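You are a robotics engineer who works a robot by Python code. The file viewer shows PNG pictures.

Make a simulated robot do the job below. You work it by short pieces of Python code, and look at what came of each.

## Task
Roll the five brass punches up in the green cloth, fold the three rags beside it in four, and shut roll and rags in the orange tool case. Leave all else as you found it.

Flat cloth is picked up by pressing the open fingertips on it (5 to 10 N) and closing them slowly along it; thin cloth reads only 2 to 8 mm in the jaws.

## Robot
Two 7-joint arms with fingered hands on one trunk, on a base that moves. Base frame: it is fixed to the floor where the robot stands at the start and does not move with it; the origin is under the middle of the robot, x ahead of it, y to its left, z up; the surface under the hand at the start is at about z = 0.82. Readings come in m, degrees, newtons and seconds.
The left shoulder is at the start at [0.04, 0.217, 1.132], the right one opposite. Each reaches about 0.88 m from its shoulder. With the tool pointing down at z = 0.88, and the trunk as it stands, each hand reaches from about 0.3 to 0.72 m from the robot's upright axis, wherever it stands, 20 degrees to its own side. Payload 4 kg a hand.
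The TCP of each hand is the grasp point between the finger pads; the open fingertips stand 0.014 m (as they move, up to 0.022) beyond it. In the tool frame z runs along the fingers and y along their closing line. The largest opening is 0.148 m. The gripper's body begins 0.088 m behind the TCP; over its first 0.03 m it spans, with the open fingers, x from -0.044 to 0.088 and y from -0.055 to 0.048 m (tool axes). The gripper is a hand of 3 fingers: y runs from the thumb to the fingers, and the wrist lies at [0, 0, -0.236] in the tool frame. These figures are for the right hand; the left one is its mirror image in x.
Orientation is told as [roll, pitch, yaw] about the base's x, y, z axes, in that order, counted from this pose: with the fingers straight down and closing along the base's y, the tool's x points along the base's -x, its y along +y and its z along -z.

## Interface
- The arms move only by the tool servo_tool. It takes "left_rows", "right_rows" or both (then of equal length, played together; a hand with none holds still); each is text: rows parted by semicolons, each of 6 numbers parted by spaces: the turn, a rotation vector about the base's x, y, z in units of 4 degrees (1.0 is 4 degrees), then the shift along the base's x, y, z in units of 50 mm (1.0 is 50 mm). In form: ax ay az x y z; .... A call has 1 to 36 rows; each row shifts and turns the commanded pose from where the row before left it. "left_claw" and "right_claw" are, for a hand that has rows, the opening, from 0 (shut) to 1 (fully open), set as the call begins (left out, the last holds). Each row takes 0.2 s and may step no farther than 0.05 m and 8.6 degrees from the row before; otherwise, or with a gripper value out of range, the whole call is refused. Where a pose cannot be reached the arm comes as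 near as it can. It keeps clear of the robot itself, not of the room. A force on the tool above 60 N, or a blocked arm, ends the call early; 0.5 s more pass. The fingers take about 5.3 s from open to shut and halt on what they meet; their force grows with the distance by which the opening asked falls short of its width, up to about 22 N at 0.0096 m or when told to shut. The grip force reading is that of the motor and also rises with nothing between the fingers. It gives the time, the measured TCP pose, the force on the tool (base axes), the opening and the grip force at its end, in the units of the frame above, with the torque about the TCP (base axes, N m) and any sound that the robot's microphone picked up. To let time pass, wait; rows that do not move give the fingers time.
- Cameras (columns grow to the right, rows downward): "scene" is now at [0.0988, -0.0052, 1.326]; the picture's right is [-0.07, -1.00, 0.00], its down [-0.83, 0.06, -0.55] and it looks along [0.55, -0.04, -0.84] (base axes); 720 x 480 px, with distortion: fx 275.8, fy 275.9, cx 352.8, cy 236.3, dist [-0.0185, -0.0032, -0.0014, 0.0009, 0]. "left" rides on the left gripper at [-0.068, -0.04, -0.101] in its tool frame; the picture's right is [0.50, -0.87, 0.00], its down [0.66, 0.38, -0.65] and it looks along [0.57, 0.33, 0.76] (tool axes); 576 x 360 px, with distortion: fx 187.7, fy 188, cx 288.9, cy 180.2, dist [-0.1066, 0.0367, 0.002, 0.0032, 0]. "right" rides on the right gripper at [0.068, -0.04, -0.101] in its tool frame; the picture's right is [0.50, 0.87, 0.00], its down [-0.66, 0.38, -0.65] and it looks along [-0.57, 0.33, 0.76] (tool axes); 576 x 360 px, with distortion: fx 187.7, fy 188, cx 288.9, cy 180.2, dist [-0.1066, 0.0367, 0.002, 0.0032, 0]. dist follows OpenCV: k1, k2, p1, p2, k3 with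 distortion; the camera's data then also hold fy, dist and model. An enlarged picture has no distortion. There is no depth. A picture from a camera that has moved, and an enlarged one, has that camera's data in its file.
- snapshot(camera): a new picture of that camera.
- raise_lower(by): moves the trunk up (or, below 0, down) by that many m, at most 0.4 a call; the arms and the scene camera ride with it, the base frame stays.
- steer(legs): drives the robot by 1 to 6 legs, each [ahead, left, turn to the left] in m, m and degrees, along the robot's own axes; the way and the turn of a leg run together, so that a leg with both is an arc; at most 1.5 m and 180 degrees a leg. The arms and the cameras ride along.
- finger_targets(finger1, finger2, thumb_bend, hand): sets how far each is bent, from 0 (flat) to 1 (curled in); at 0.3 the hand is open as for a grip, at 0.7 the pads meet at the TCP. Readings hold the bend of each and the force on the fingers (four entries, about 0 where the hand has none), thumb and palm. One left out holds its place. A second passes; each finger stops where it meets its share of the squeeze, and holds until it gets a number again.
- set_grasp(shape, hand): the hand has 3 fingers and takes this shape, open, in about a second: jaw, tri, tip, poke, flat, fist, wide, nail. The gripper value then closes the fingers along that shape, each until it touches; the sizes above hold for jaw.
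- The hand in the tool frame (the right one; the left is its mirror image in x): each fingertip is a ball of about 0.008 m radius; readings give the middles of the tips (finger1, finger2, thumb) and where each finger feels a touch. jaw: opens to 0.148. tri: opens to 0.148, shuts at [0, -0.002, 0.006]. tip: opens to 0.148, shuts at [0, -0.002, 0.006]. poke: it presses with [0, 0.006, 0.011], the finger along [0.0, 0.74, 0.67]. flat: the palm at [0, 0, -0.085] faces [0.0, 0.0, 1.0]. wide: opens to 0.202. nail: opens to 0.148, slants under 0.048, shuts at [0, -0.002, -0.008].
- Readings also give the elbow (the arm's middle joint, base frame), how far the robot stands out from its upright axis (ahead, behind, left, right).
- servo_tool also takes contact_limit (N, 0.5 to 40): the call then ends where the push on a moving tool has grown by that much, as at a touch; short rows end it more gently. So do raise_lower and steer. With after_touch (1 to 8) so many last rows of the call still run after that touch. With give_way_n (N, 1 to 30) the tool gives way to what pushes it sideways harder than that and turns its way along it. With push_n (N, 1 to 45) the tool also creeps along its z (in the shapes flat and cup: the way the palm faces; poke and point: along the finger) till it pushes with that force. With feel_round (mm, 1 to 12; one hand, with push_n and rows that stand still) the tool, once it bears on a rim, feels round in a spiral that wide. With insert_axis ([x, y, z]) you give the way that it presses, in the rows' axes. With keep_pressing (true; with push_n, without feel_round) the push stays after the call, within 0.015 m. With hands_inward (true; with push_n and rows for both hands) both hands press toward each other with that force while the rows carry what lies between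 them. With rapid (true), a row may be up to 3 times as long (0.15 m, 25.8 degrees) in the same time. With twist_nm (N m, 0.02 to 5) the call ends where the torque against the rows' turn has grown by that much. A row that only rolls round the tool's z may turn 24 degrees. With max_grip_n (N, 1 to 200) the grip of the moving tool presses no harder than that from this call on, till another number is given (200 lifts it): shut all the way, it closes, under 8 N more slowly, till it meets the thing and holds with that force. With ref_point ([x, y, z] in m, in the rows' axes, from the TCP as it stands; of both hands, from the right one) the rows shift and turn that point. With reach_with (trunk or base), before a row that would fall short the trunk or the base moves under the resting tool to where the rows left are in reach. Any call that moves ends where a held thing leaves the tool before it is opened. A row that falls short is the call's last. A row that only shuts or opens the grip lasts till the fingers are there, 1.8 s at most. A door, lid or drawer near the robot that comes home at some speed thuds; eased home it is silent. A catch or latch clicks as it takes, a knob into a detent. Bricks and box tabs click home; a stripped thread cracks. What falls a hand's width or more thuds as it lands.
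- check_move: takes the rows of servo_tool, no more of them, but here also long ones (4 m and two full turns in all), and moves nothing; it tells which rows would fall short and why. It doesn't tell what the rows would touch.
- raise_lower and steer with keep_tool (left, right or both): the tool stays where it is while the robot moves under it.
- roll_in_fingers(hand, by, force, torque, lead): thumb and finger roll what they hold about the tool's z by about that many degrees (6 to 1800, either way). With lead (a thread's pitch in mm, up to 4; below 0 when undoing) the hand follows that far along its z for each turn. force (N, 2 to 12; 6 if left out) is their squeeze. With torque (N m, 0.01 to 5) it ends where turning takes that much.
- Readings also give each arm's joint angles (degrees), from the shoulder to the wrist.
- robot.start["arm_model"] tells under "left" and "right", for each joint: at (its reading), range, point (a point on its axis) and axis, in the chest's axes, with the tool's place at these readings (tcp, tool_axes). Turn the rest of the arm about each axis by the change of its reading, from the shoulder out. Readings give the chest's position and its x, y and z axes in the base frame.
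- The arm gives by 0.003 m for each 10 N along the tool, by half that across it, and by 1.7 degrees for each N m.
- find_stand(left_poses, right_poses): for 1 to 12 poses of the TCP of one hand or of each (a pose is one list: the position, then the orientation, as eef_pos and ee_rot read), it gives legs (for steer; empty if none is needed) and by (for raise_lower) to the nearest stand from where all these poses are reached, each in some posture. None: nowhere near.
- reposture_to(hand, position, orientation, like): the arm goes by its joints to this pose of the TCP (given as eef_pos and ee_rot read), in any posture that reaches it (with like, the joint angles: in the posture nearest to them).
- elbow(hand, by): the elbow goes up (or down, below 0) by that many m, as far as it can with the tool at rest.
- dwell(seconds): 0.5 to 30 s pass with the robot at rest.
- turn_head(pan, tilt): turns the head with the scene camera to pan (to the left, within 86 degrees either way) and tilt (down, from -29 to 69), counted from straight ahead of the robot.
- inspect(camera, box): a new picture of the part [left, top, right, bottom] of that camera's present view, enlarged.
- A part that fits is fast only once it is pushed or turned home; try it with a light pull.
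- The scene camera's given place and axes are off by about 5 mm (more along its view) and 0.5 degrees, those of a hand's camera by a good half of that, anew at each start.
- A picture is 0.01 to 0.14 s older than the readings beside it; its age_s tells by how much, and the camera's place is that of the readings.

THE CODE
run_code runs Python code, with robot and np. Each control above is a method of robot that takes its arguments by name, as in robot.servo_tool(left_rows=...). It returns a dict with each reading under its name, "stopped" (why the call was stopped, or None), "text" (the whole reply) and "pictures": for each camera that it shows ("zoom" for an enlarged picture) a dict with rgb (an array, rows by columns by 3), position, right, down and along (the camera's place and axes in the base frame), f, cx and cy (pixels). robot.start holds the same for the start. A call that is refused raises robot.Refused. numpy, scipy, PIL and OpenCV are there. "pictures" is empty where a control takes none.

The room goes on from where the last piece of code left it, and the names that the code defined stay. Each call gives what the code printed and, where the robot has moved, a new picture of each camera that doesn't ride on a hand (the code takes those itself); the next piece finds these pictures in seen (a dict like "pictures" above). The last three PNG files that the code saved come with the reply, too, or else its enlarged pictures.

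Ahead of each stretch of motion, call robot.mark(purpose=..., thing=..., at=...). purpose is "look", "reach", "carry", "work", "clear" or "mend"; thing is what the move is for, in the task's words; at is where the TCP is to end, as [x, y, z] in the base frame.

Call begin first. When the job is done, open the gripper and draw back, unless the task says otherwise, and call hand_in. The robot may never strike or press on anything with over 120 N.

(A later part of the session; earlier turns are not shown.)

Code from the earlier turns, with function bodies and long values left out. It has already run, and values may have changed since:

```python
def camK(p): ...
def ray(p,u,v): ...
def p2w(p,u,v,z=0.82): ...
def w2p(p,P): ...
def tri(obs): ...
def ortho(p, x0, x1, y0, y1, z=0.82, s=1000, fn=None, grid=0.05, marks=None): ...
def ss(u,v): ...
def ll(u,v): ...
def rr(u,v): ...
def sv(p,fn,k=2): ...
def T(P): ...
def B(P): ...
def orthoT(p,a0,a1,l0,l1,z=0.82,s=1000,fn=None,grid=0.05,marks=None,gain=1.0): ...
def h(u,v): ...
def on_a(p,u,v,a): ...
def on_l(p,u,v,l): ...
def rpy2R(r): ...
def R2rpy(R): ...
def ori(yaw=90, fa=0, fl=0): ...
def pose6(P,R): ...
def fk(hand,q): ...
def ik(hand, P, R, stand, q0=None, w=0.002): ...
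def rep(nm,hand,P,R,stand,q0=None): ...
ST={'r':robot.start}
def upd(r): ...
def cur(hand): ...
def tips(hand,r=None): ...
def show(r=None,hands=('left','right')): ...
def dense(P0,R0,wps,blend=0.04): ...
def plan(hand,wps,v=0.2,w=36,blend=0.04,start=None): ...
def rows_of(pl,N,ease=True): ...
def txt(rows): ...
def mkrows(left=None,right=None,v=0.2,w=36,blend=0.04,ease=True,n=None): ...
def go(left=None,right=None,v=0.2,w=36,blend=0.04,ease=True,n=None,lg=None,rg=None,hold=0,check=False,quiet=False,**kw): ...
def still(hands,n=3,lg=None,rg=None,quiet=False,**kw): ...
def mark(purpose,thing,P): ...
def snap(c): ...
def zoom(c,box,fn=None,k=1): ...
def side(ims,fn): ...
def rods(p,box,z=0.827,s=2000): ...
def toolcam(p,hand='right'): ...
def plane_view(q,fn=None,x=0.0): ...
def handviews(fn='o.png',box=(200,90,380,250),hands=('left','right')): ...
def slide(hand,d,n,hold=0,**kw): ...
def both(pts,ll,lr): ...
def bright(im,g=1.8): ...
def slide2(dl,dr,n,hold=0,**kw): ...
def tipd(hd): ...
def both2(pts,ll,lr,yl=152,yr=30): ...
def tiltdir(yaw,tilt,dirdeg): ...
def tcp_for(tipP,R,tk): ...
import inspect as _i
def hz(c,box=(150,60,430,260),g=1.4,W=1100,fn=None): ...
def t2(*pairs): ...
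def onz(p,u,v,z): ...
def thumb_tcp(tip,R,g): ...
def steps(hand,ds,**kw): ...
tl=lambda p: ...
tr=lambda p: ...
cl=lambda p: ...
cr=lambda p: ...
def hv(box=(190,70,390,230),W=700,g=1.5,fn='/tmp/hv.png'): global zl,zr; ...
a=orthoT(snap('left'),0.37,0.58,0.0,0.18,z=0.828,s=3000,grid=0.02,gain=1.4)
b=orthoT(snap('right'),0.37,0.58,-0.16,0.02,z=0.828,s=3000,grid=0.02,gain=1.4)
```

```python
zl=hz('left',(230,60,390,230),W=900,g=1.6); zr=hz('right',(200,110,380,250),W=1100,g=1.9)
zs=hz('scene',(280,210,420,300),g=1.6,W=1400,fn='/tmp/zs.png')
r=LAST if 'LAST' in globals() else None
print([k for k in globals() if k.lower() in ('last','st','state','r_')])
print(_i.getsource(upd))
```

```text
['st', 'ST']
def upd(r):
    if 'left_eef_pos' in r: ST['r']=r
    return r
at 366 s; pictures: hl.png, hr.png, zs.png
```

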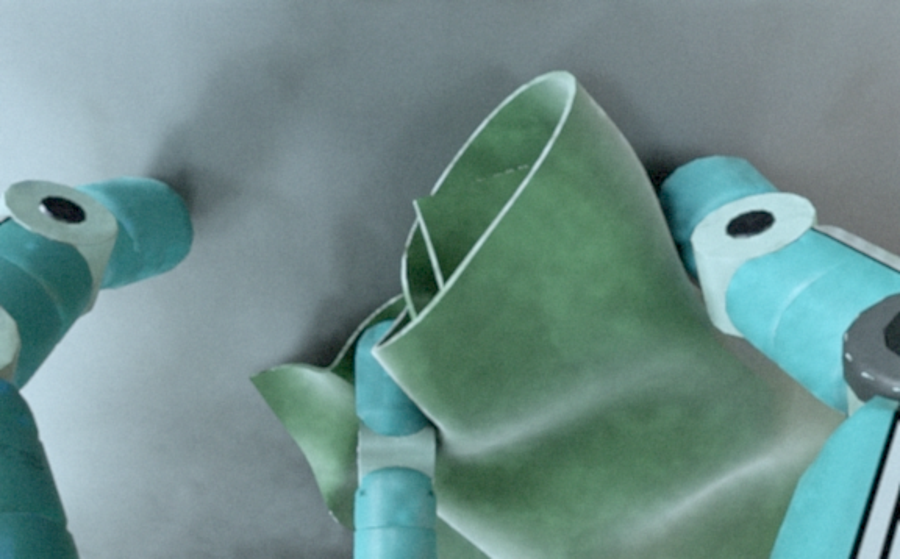

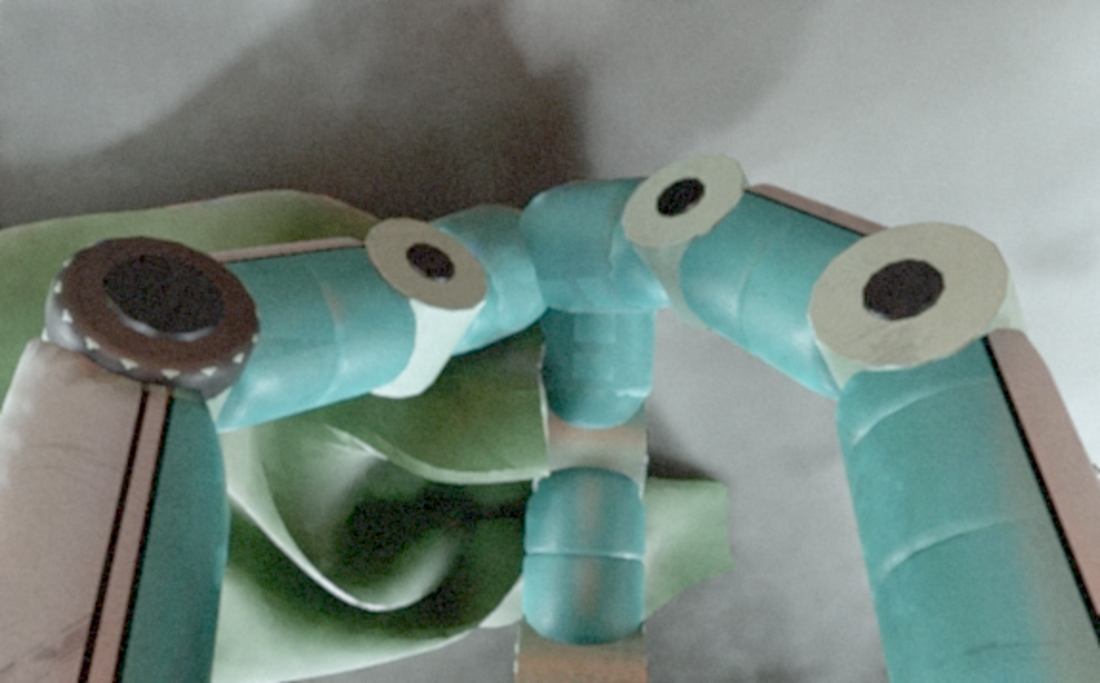

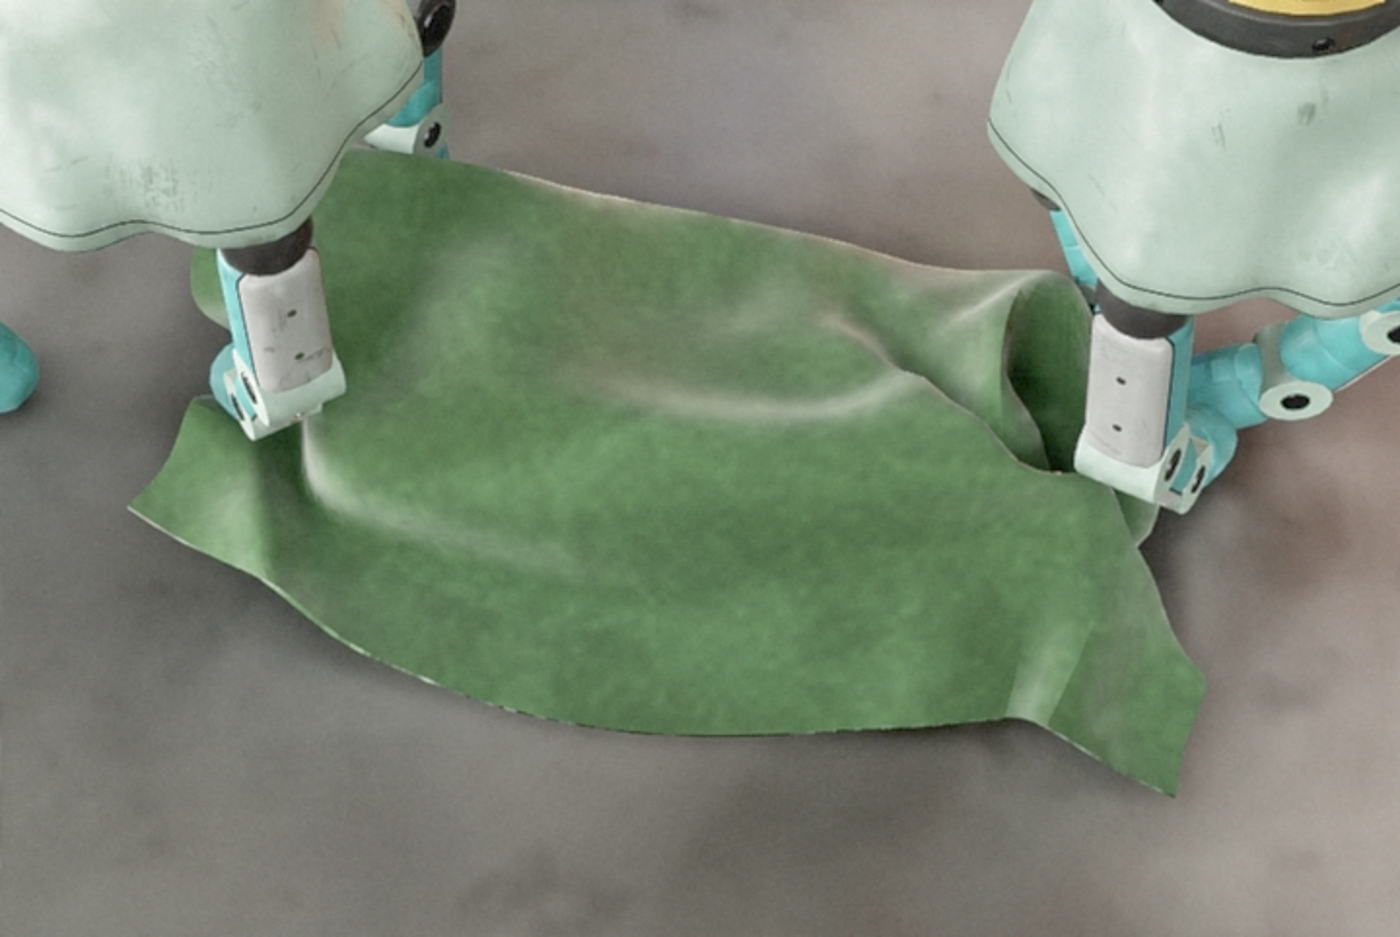

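```python
r=robot.snapshot(camera='left'); print(r['text'][:2500]); print(ST['r']['text'][:3000])
```

```text
taken
time_s: 364.6
left_eef_pos: [0.4455, 0.2509, 0.8343]
left_ee_rot: [0.3, -0.1, 76.9]
left_wrist_force: [-2.1, 0.3, 10.4]
left_mean force: [-2.44, 0.62, 10.81]
left_wrist_torque: [-0.1, 0.18, -0.04]
left_finger_gap: 0.08
left_grasp_force: 0.1
left_shape: jaw
left_bend: [0.44, 0.65, 0.42]
left_finger forces: [2.5, 0.1, 0.0, 0.0, 0.0, 0.1]
left_fingertips: [[-0.0492, 0.0273, 0.0058], [0.0156, 0.0103, 0.0047], [-0.0005, -0.0656, 0.0049]]
left_touch: [[-0.0516, 0.0274, 0.015], -, -]
left_joint angles: [90.5, 29.5, -102.2, 106.0, -121.1, 94.1, 18.7]
left_elbow: [0.282, 0.47, 1.129]
right_eef_pos: [0.4948, 0.0486, 0.8303]
right_ee_rot: [-0.1, -0.1, 136.6]
right_wrist_force: [2.7, -4.1, 13.4]
right_mean force: [3.02, -3.72, 12.16]
right_wrist_torque: [0.17, -0.07, -0.04]
right_finger_gap: 0.0144
right_grasp_force: 22.3
right_shape: jaw
right_bend: [0.73, 0.73, 0.66]
right_finger forces: [0.0, 0.1, 0.0, 0.0, 0.0, 0.0]
right_fingertips: [[0.0081, -0.0019, 0.0004], [0.002, 0.0061, 0.0007], [0.0003, -0.008, 0.0016]]
right_joint angles: [93.2, 26.6, -106.7, 107.7, -118.2, 88.6, 25.3]
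right_elbow: [0.498, -0.222, 1.143]
left joints allow a turn about the tool's z of: [200.0, -180.0]
right joints allow a turn about the tool's z of: [180.0, -200.0]
trunk travel left (down, up): [-0.303, 0.203]
robot x, y, heading: [0.034, 0.0058, 17.0]
stands out: [0.56, 0.28, 0.44, 0.42]
chest position: [0.0357, 0.0081, 1.1317]
chest axes: [[0.9572, 0.2894, -0.0026], [-0.2894, 0.9572, 0.0005], [0.0026, 0.0003, 1.0]]
head pan, tilt: [-0.1, 52.0]
at 366 s; pictures: none, as the robot has not moved
```

```python
mark('work','roll',(0.488,-0.097,0.855))
go(right=[((0.488,-0.097,0.853),ori(120))],n=6,hold=2)
tipd('right'); show()
print(tips('left').round(4))
zl=hz('left',(230,60,390,230),W=900,g=1.6); zr=hz('right',(200,110,380,250),W=1100,g=1.9)
zs=hz('scene',(280,210,420,300),g=1.6,W=1400,fn='/tmp/zs.png')
```

```text
t=368.1 stopped=None base [0.034, 0.0059, 17.0] chest z 1.1316
  right P [ 0.4875 -0.0961  0.8469] rpy [  0.   -0.2 120.3] F [ 0.3 -0.2 -0.7] gap 0.0131 grip 22.1 jaw ff [0.1, 0.0, 0.0, 0.0, 0.0] q [95, 27, -106, 109, -117, 90, 24]
  * right joints allow a turn about the tool's z of: [180.0, -200.0]
  wall 20s rows 8
right tip dist [0.01, 0.0104, 0.013] mid [ 0.4908 -0.0983  0.846 ]
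t=368.1 stopped=None base [0.034, 0.0059, 17.0] chest z 1.1316
  left P [0.5005 0.1125 0.8298] rpy [ 0.1 -0.2 60.1] F [1.5 0.5 0.6] gap 0.0662 grip 22.3 jaw ff [0.0, 0.0, 0.1, 0.0, 0.0] q [90, 30, -102, 106, -122, 94, 19]
  right P [ 0.4875 -0.0961  0.8469] rpy [  0.   -0.2 120.3] F [ 0.3 -0.2 -0.7] gap 0.0131 grip 22.1 jaw ff [0.1, 0.0, 0.0, 0.0, 0.0] q [95, 27, -106, 109, -117, 90, 24]
  * right joints allow a turn about the tool's z of: [180.0, -200.0]
[[0.4985 0.1152 0.8343]
 [0.5233 0.1266 0.8429]
 [0.5117 0.106  0.8305]]
at 368 s; pictures: scene, hl.png, hr.png, zs.png
```

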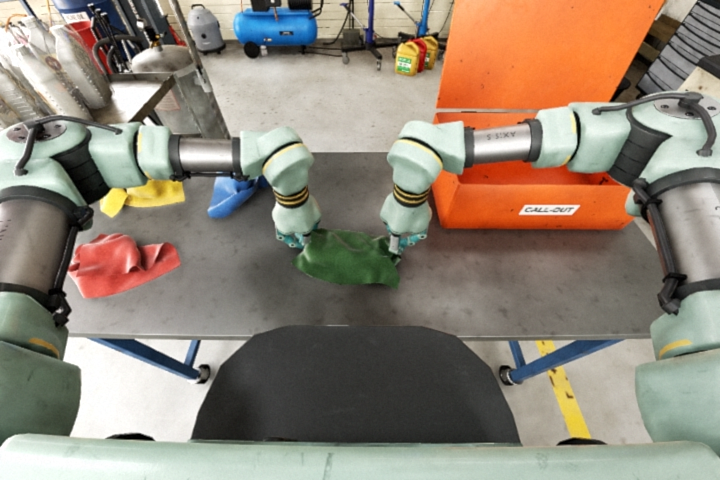

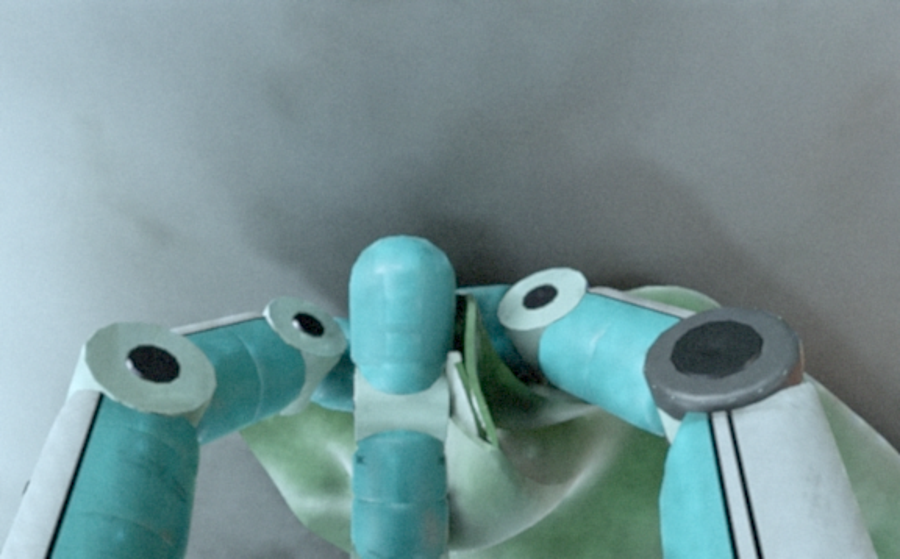

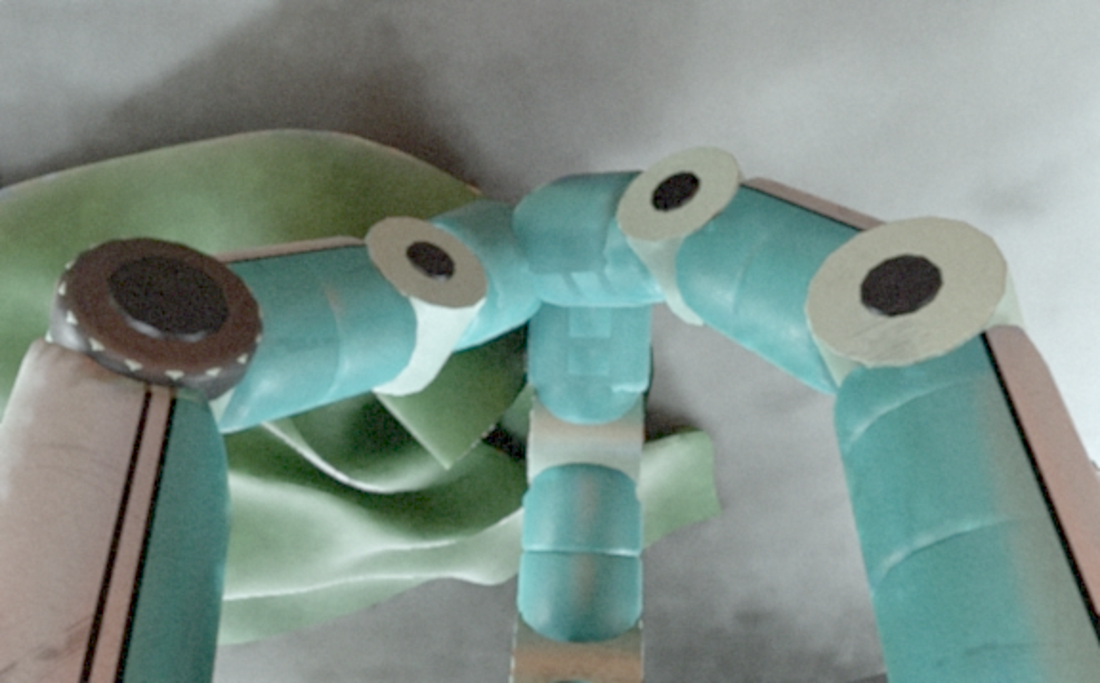

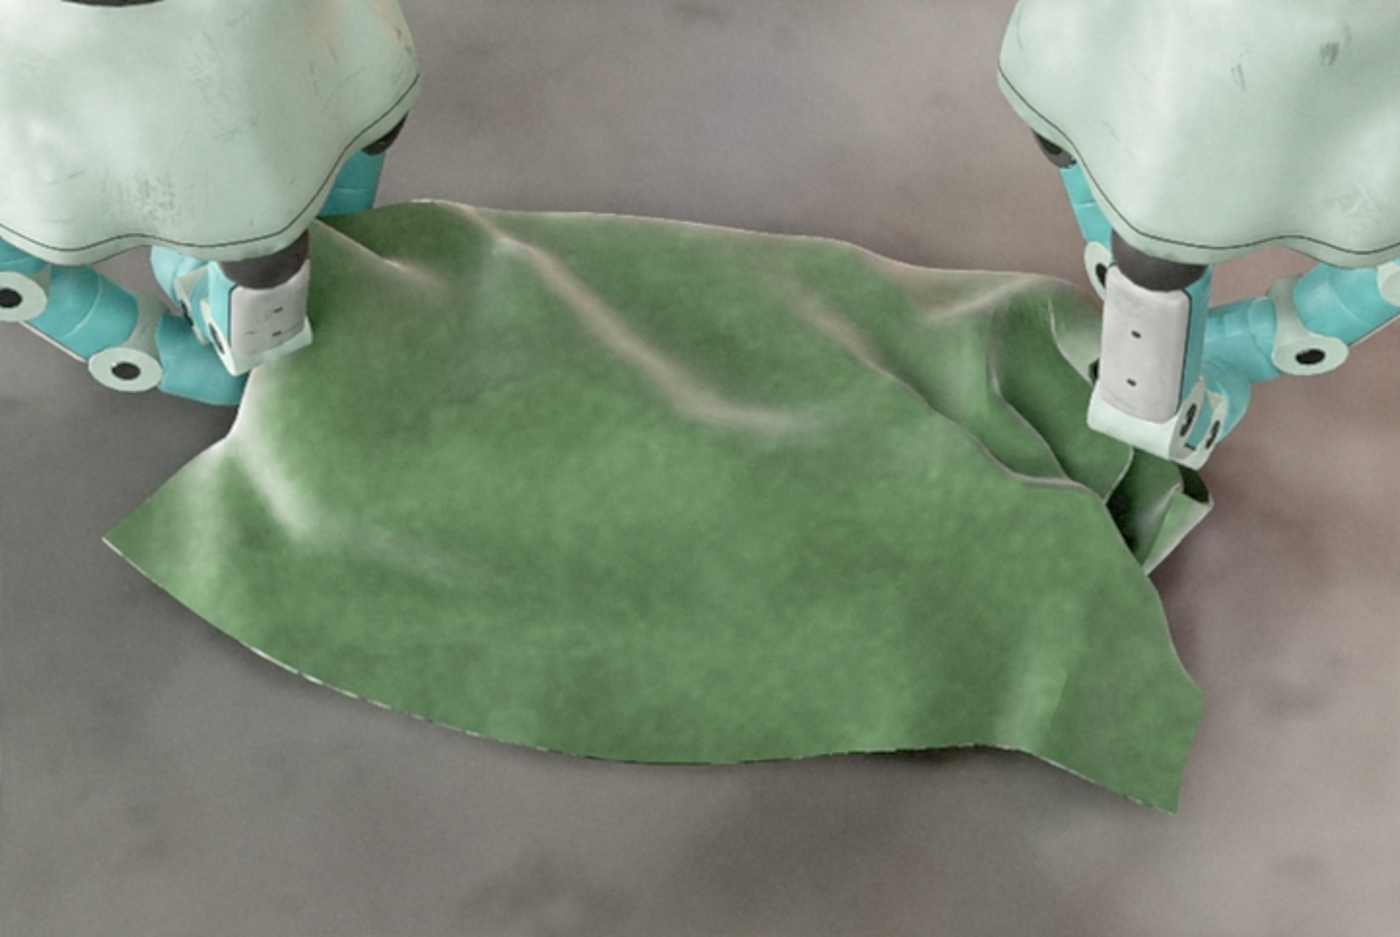

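```python
go(left=[((0.5005,0.1125,0.860),ori(60))],right=[((0.488,-0.125,0.895),ori(100))],n=8,hold=3,rg=0.07)
tipd('left')
zl=hz('left',(230,90,400,250),W=900,g=1.7); zr=hz('right',(190,90,390,250),W=1100,g=1.7)
zs=hz('scene',(280,210,420,300),g=1.6,W=1400,fn='/tmp/zs.png')
```

```text
t=370.3 stopped=None base [0.034, 0.0059, 17.0] chest z 1.1316
  left P [0.5004 0.1124 0.8596] rpy [ 0.2 -0.2 60.1] F [ 1.7  0.7 -1.3] gap 0.066 grip 21.8 jaw ff [0.0, 0.1, 0.1, 0.0, 0.0] q [93, 30, -101, 107, -119, 96, 18]
  right P [ 0.488  -0.125   0.8946] rpy [  0.3  -0.1 100.1] F [ 0.3  0.  -0.6] gap 0.0692 grip 0.0 jaw ff [0.0, 0.0, 0.0, 0.0, 0.0] q [99, 32, -102, 111, -114, 96, 39]
  * left joints allow a turn about the tool's z of: [190.0, -180.0] | right joints allow a turn about the tool's z of: [170.0, -210.0]
  wall 26s rows 11
left tip dist [0.0278, 0.0177, 0.0262] mid [0.5119 0.1155 0.8661]
at 370 s; pictures: scene, hl.png, hr.png, zs.png
```

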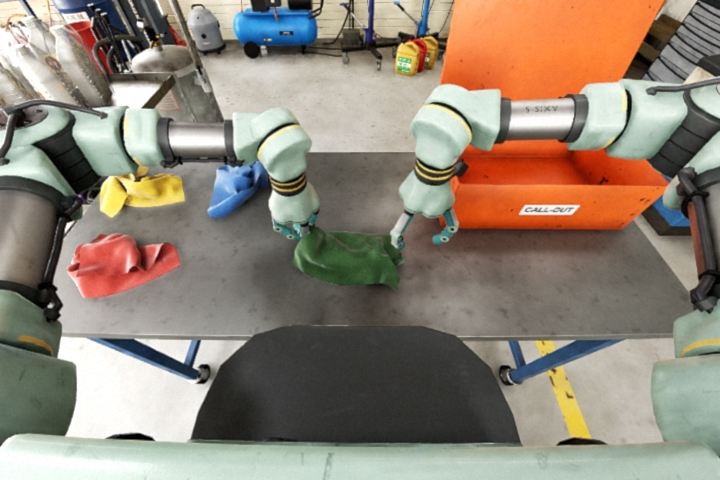

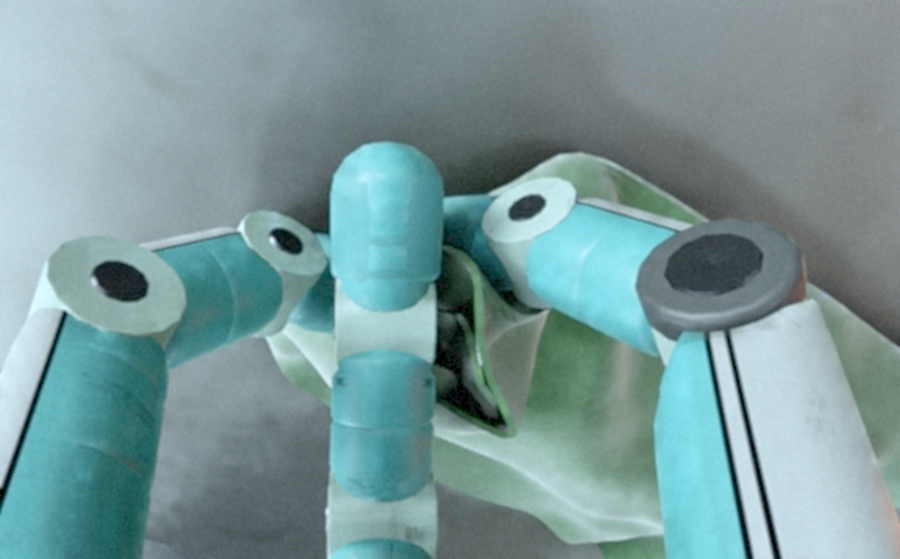

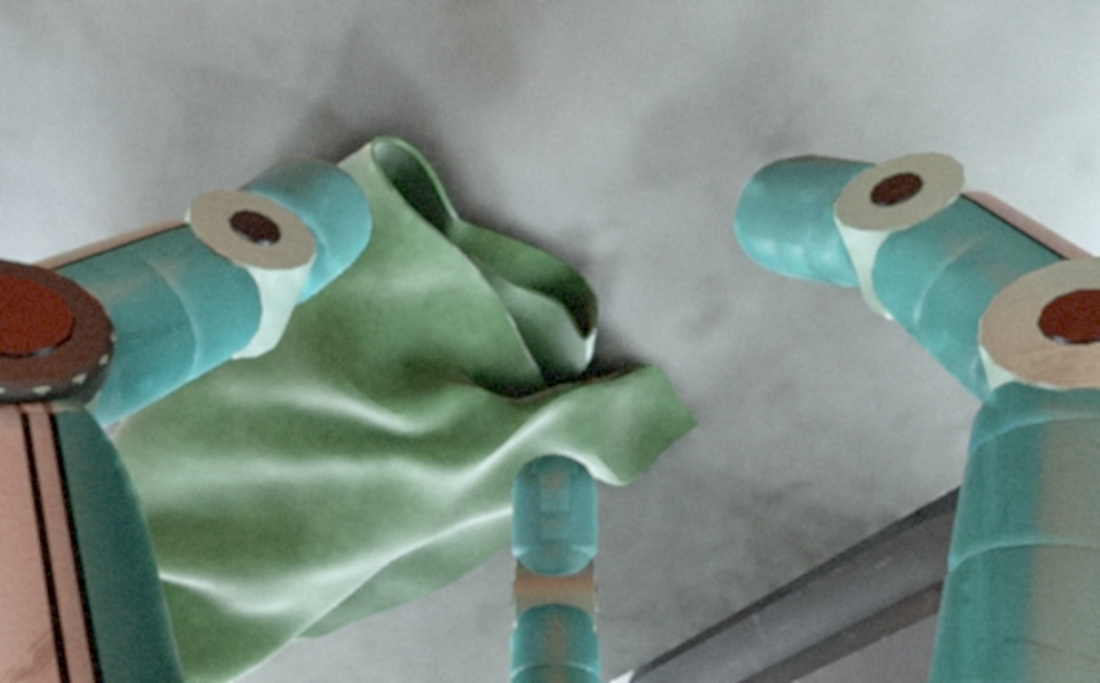

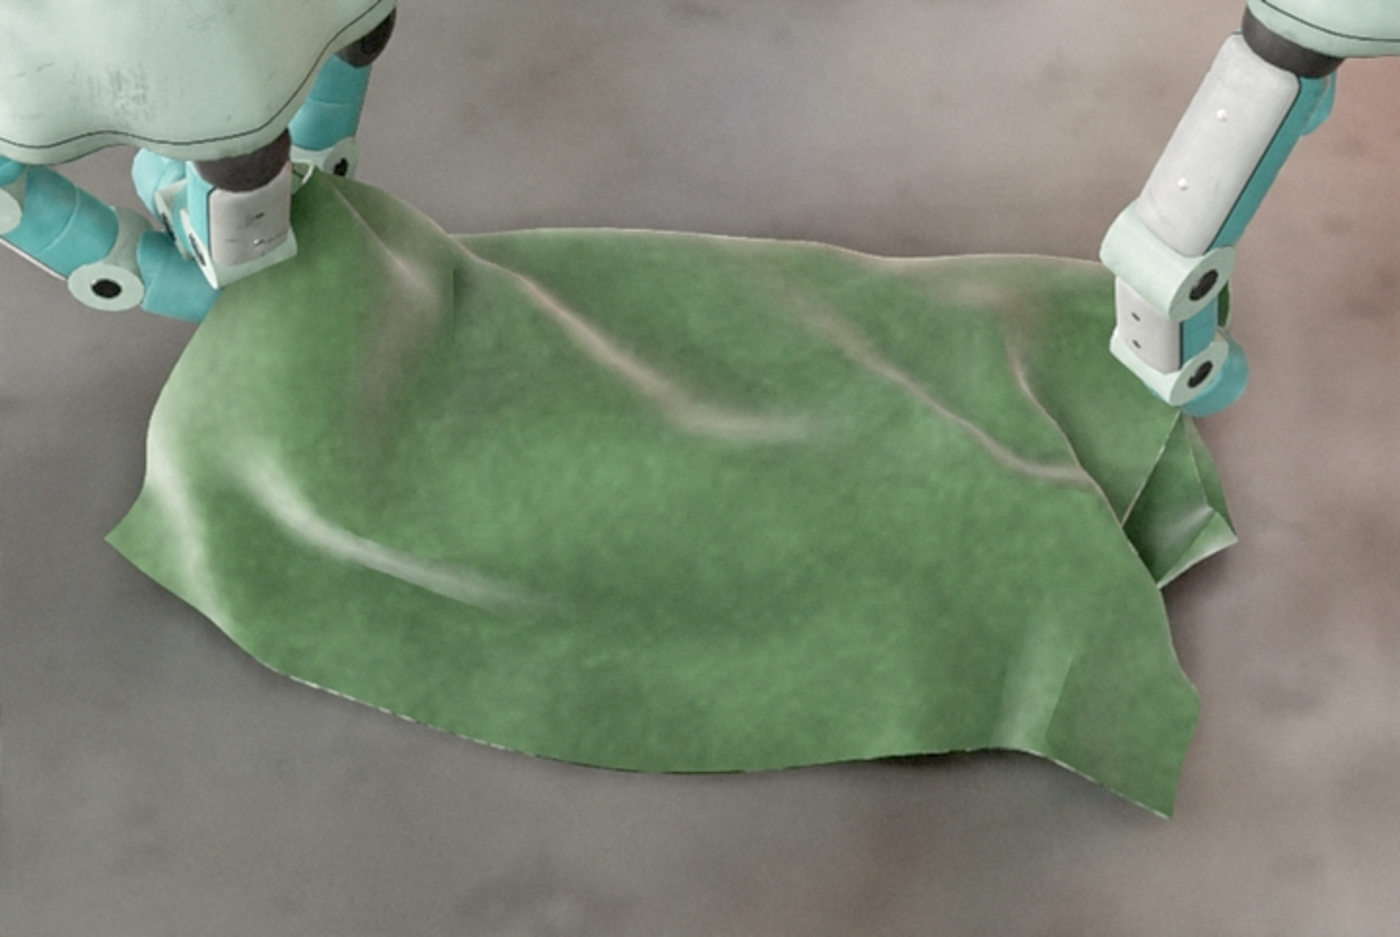

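```python
go(left=[((0.5005,0.1125,0.880),ori(60))],n=6,hold=3)
tipd('left')
zl=hz('left',(230,90,400,250),W=900,g=1.7); zr=hz('right',(150,90,350,280),W=900,g=1.7)
zs=hz('scene',(280,200,420,300),g=1.6,W=1400,fn='/tmp/zs.png')
```

```text
t=372.2 stopped=None base [0.034, 0.0059, 17.0] chest z 1.1316
  left P [0.5005 0.112  0.8802] rpy [ 0.   0.2 59.7] F [ 1.2 -0.6 -1.2] gap 0.0661 grip 22.2 jaw ff [0.0, 0.0, 0.0, 0.0, 0.0] q [96, 30, -100, 108, -118, 98, 17]
  * left joints allow a turn about the tool's z of: [190.0, -190.0]
  wall 21s rows 9
left tip dist [0.0279, 0.0158, 0.0259] mid [0.5114 0.1144 0.8862]
at 372 s; pictures: scene, hl.png, hr.png, zs.png
```

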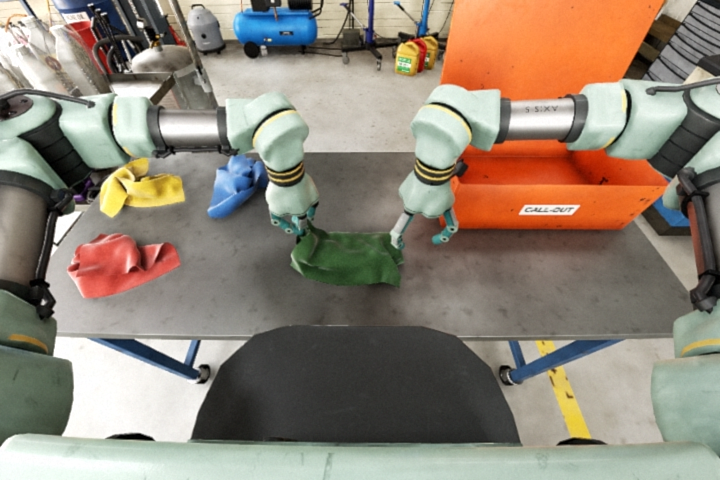

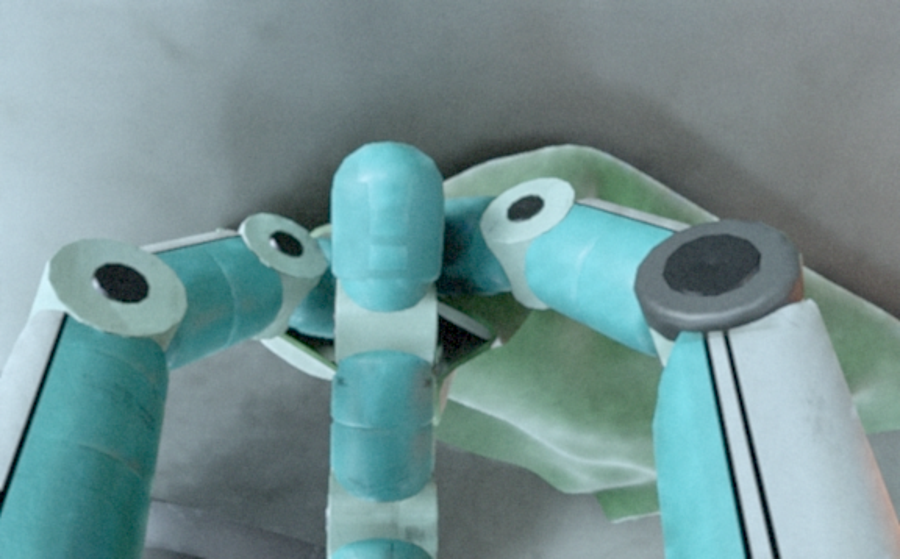

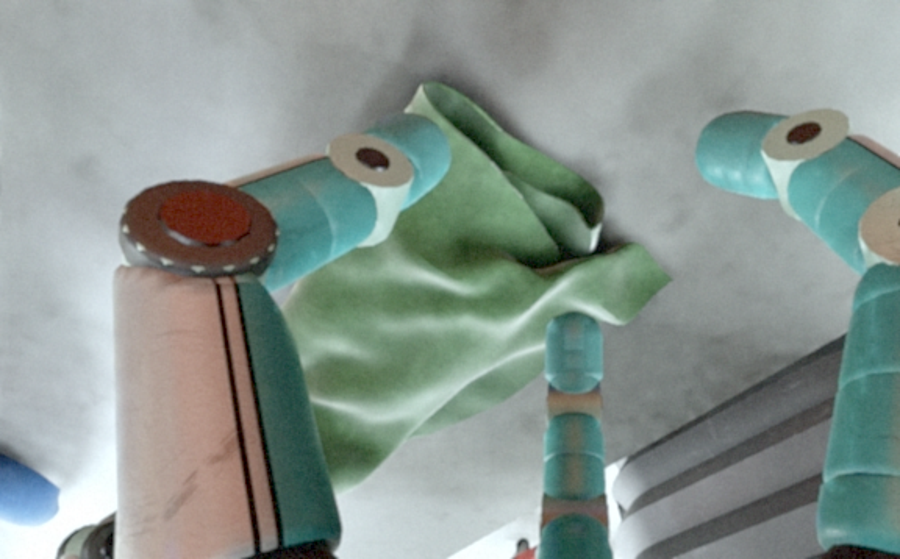

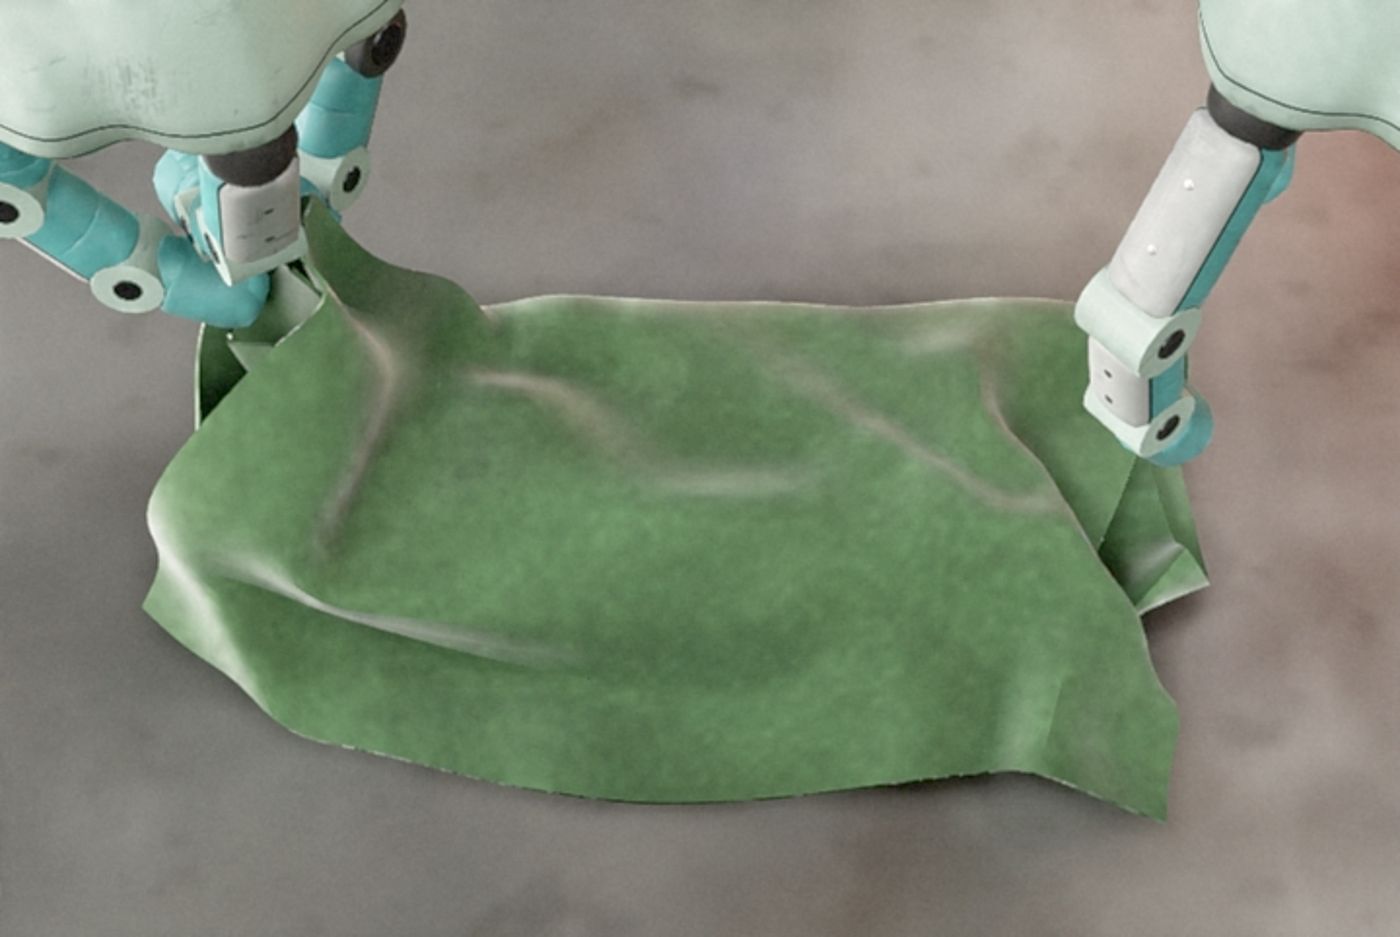

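```python
mark('clear','roll',(0.52,0.13,0.885))
go(left=[((0.52,0.118,0.858),ori(62))],n=3,quiet=True)
go(left=[((0.525,0.125,0.858),ori(64))],n=3,hold=5,lg=0.05,quiet=True)
go(left=[((0.52,0.14,0.89),ori(75)),((0.48,0.135,0.90),ori(85))],right=[((0.478,-0.115,0.90),ori(95))],rg=0.05,v=0.1,hold=1)
print(tips('left').round(3))
hv((170,70,410,260),W=750)
zs=hz('scene',(280,205,420,305),g=1.6,W=1400,fn='/tmp/zs.png')
a=orthoT(snap('left'),0.37,0.58,0.0,0.18,z=0.828,s=3000,grid=0.02,gain=1.4)
b=orthoT(snap('right'),0.37,0.58,-0.16,0.02,z=0.828,s=3000,grid=0.02,gain=1.4)
side([a,b],'/tmp/o2.png')
```

```text
t=376.5 stopped=stopped in row 5 (left hand): the held thing left the tool; the commanded pose is now the measured one base [0.034, 0.0059, 17.0] chest z 1.1316
  left P [0.4841 0.1362 0.8992] rpy [ 0.1  0.2 84.2] F [0.5 0.8 0.7] gap 0.0761 grip 22.2 jaw ff [0.1, 0.0, 0.0, 0.1, 0.1] q [96, 35, -97, 113, -119, 102, 40]
  right P [ 0.4789 -0.1154  0.9002] rpy [-0.1  0.2 95. ] F [ 0.6 -0.5 -0.2] gap 0.0484 grip 0.1 jaw ff [0.1, 0.1, 0.1, 0.0, 0.0] q [99, 31, -101, 113, -115, 97, 46]
  * left joints allow a turn about the tool's z of: [210.0, -160.0] | right joints allow a turn about the tool's z of: [160.0, -220.0] | stopped in row 5 (left hand): the held thing left the tool; the commanded pose is now the measured one
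  wall 13s rows 6
[[0.478 0.141 0.902]
 [0.488 0.135 0.906]
 [0.528 0.132 0.891]]
at 377 s; pictures: scene, hv.png, zs.png, o2.png
```

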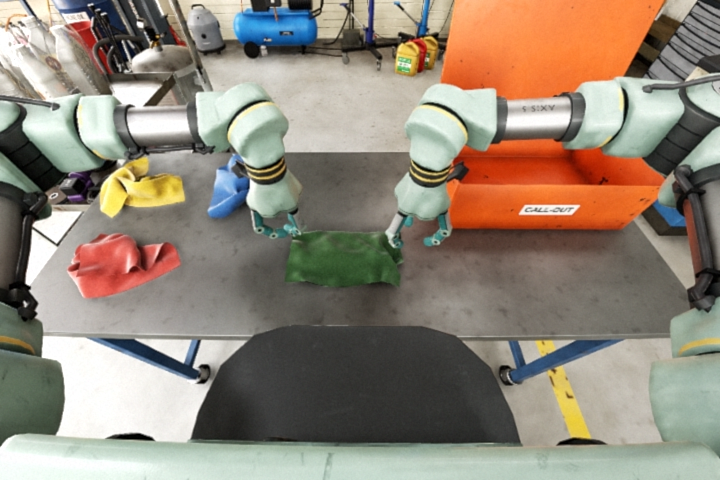

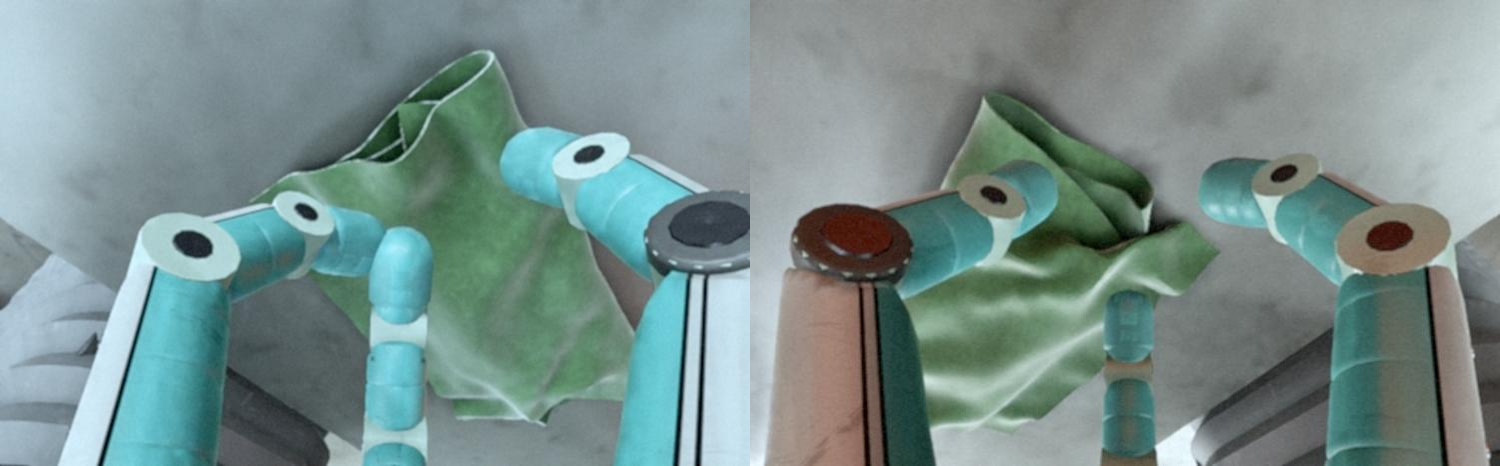

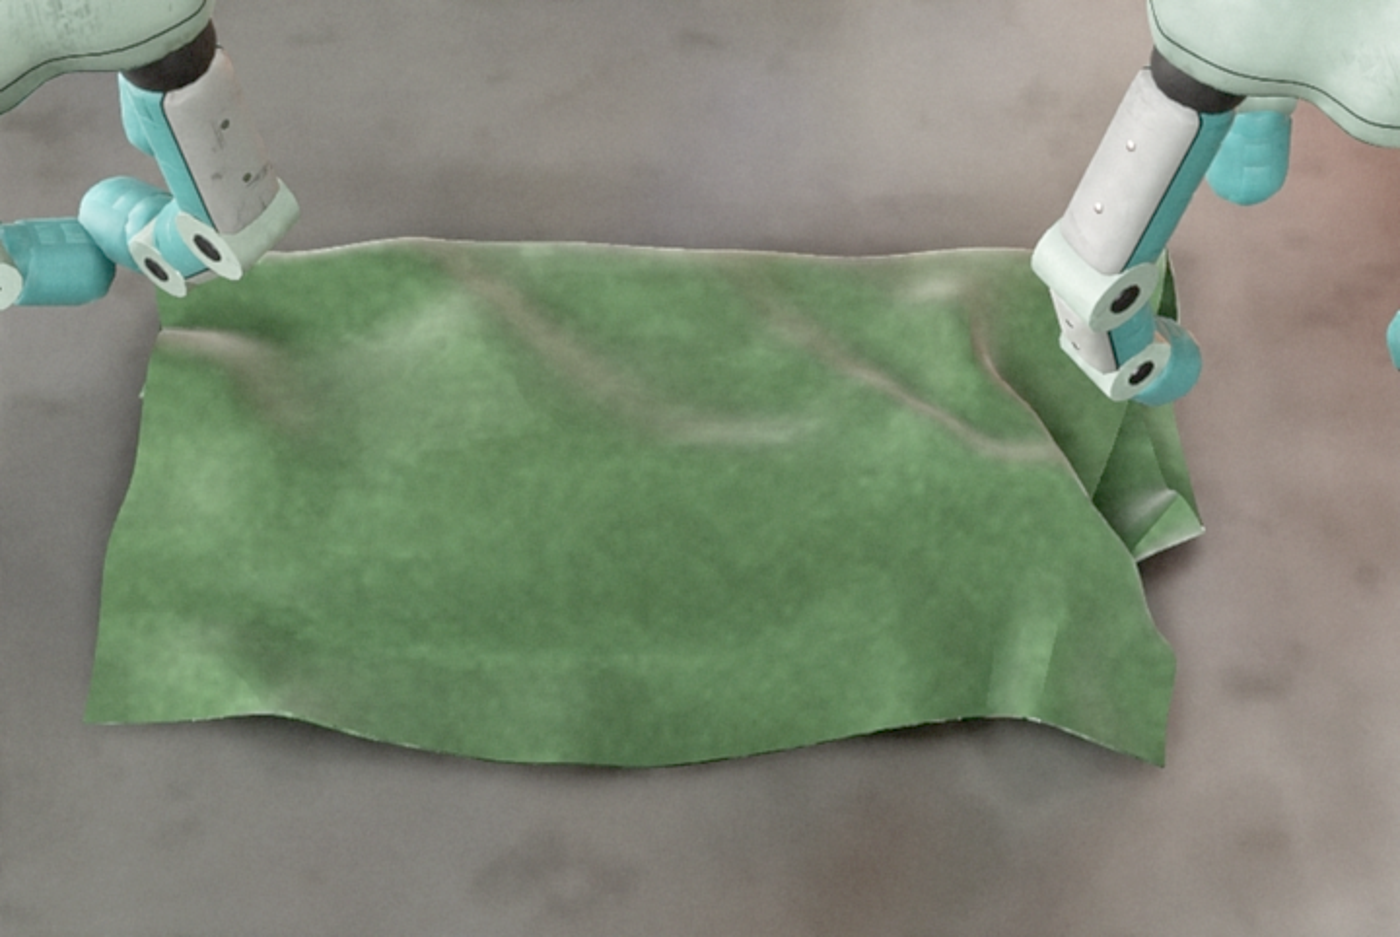

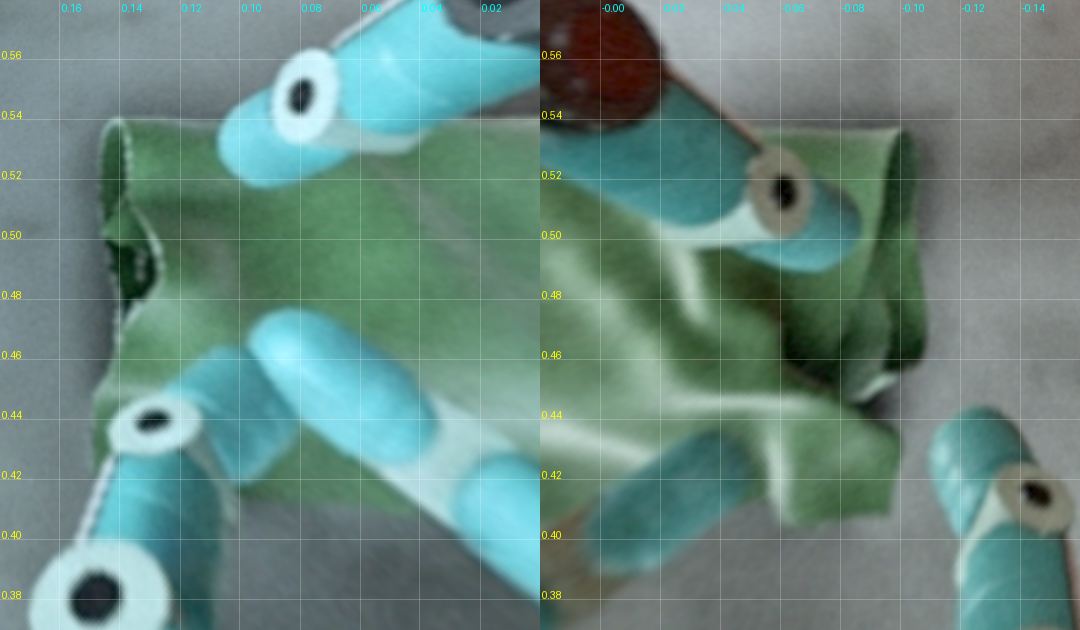

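```python
mark('mend','green cloth',(0.423,-0.066,0.84))
Rl=ori(150,-3); Rr=ori(30,-3)
go(left=[((0.445,0.125,0.895),ori(135))],right=[((0.44,-0.085,0.895),ori(45))],lg=0.095,rg=0.036,w=25,hold=3,quiet=True)
print(tips('left').round(3))
go(left=[((0.432,0.113,0.868),Rl)],right=[((0.423,-0.066,0.868),Rr)],lg=0.036,n=8,hold=3)
print(tips('left').round(3),tips('right').round(3))
a=orthoT(snap('left'),0.37,0.55,0.02,0.18,z=0.828,s=3500,grid=0.02,gain=1.4,marks=tips('left'))
b=orthoT(snap('right'),0.37,0.55,-0.14,0.02,z=0.828,s=3500,grid=0.02,gain=1.4,marks=tips('right'))
side([a,b],'/tmp/o2.png')
hv((170,50,410,240))
```

```text
[[0.392 0.139 0.89 ]
 [0.459 0.071 0.889]
 [0.486 0.165 0.889]]
t=382.2 stopped=None base [0.034, 0.0059, 17.0] chest z 1.1316
  left P [0.4319 0.1137 0.8681] rpy [  1.5  -2.5 149.9] F [ 0.3  0.3 -0.1] gap 0.0357 grip 0.0 jaw ff [0.0, 0.1, 0.0, 0.0, 0.1] q [84, 33, -87, 120, -129, 112, 110]
  right P [ 0.4225 -0.066   0.8681] rpy [ 1.5  2.7 29.7] F [ 0.2 -0.6  0.3] gap 0.0351 grip 0.0 jaw ff [0.0, 0.0, 0.0, 0.0, 0.0] q [87, 25, -92, 118, -125, 107, 120]
  * left joints allow a turn about the tool's z of: [290.0, -90.0] | right joints allow a turn about the tool's z of: [80.0, -300.0]
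  wall 3s rows 11
[[0.406 0.114 0.864]
 [0.444 0.091 0.862]
 [0.445 0.136 0.862]] [[ 0.397 -0.066  0.864]
 [ 0.435 -0.044  0.861]
 [ 0.435 -0.089  0.862]]
at 382 s; pictures: scene, o2.png, hv.png
```

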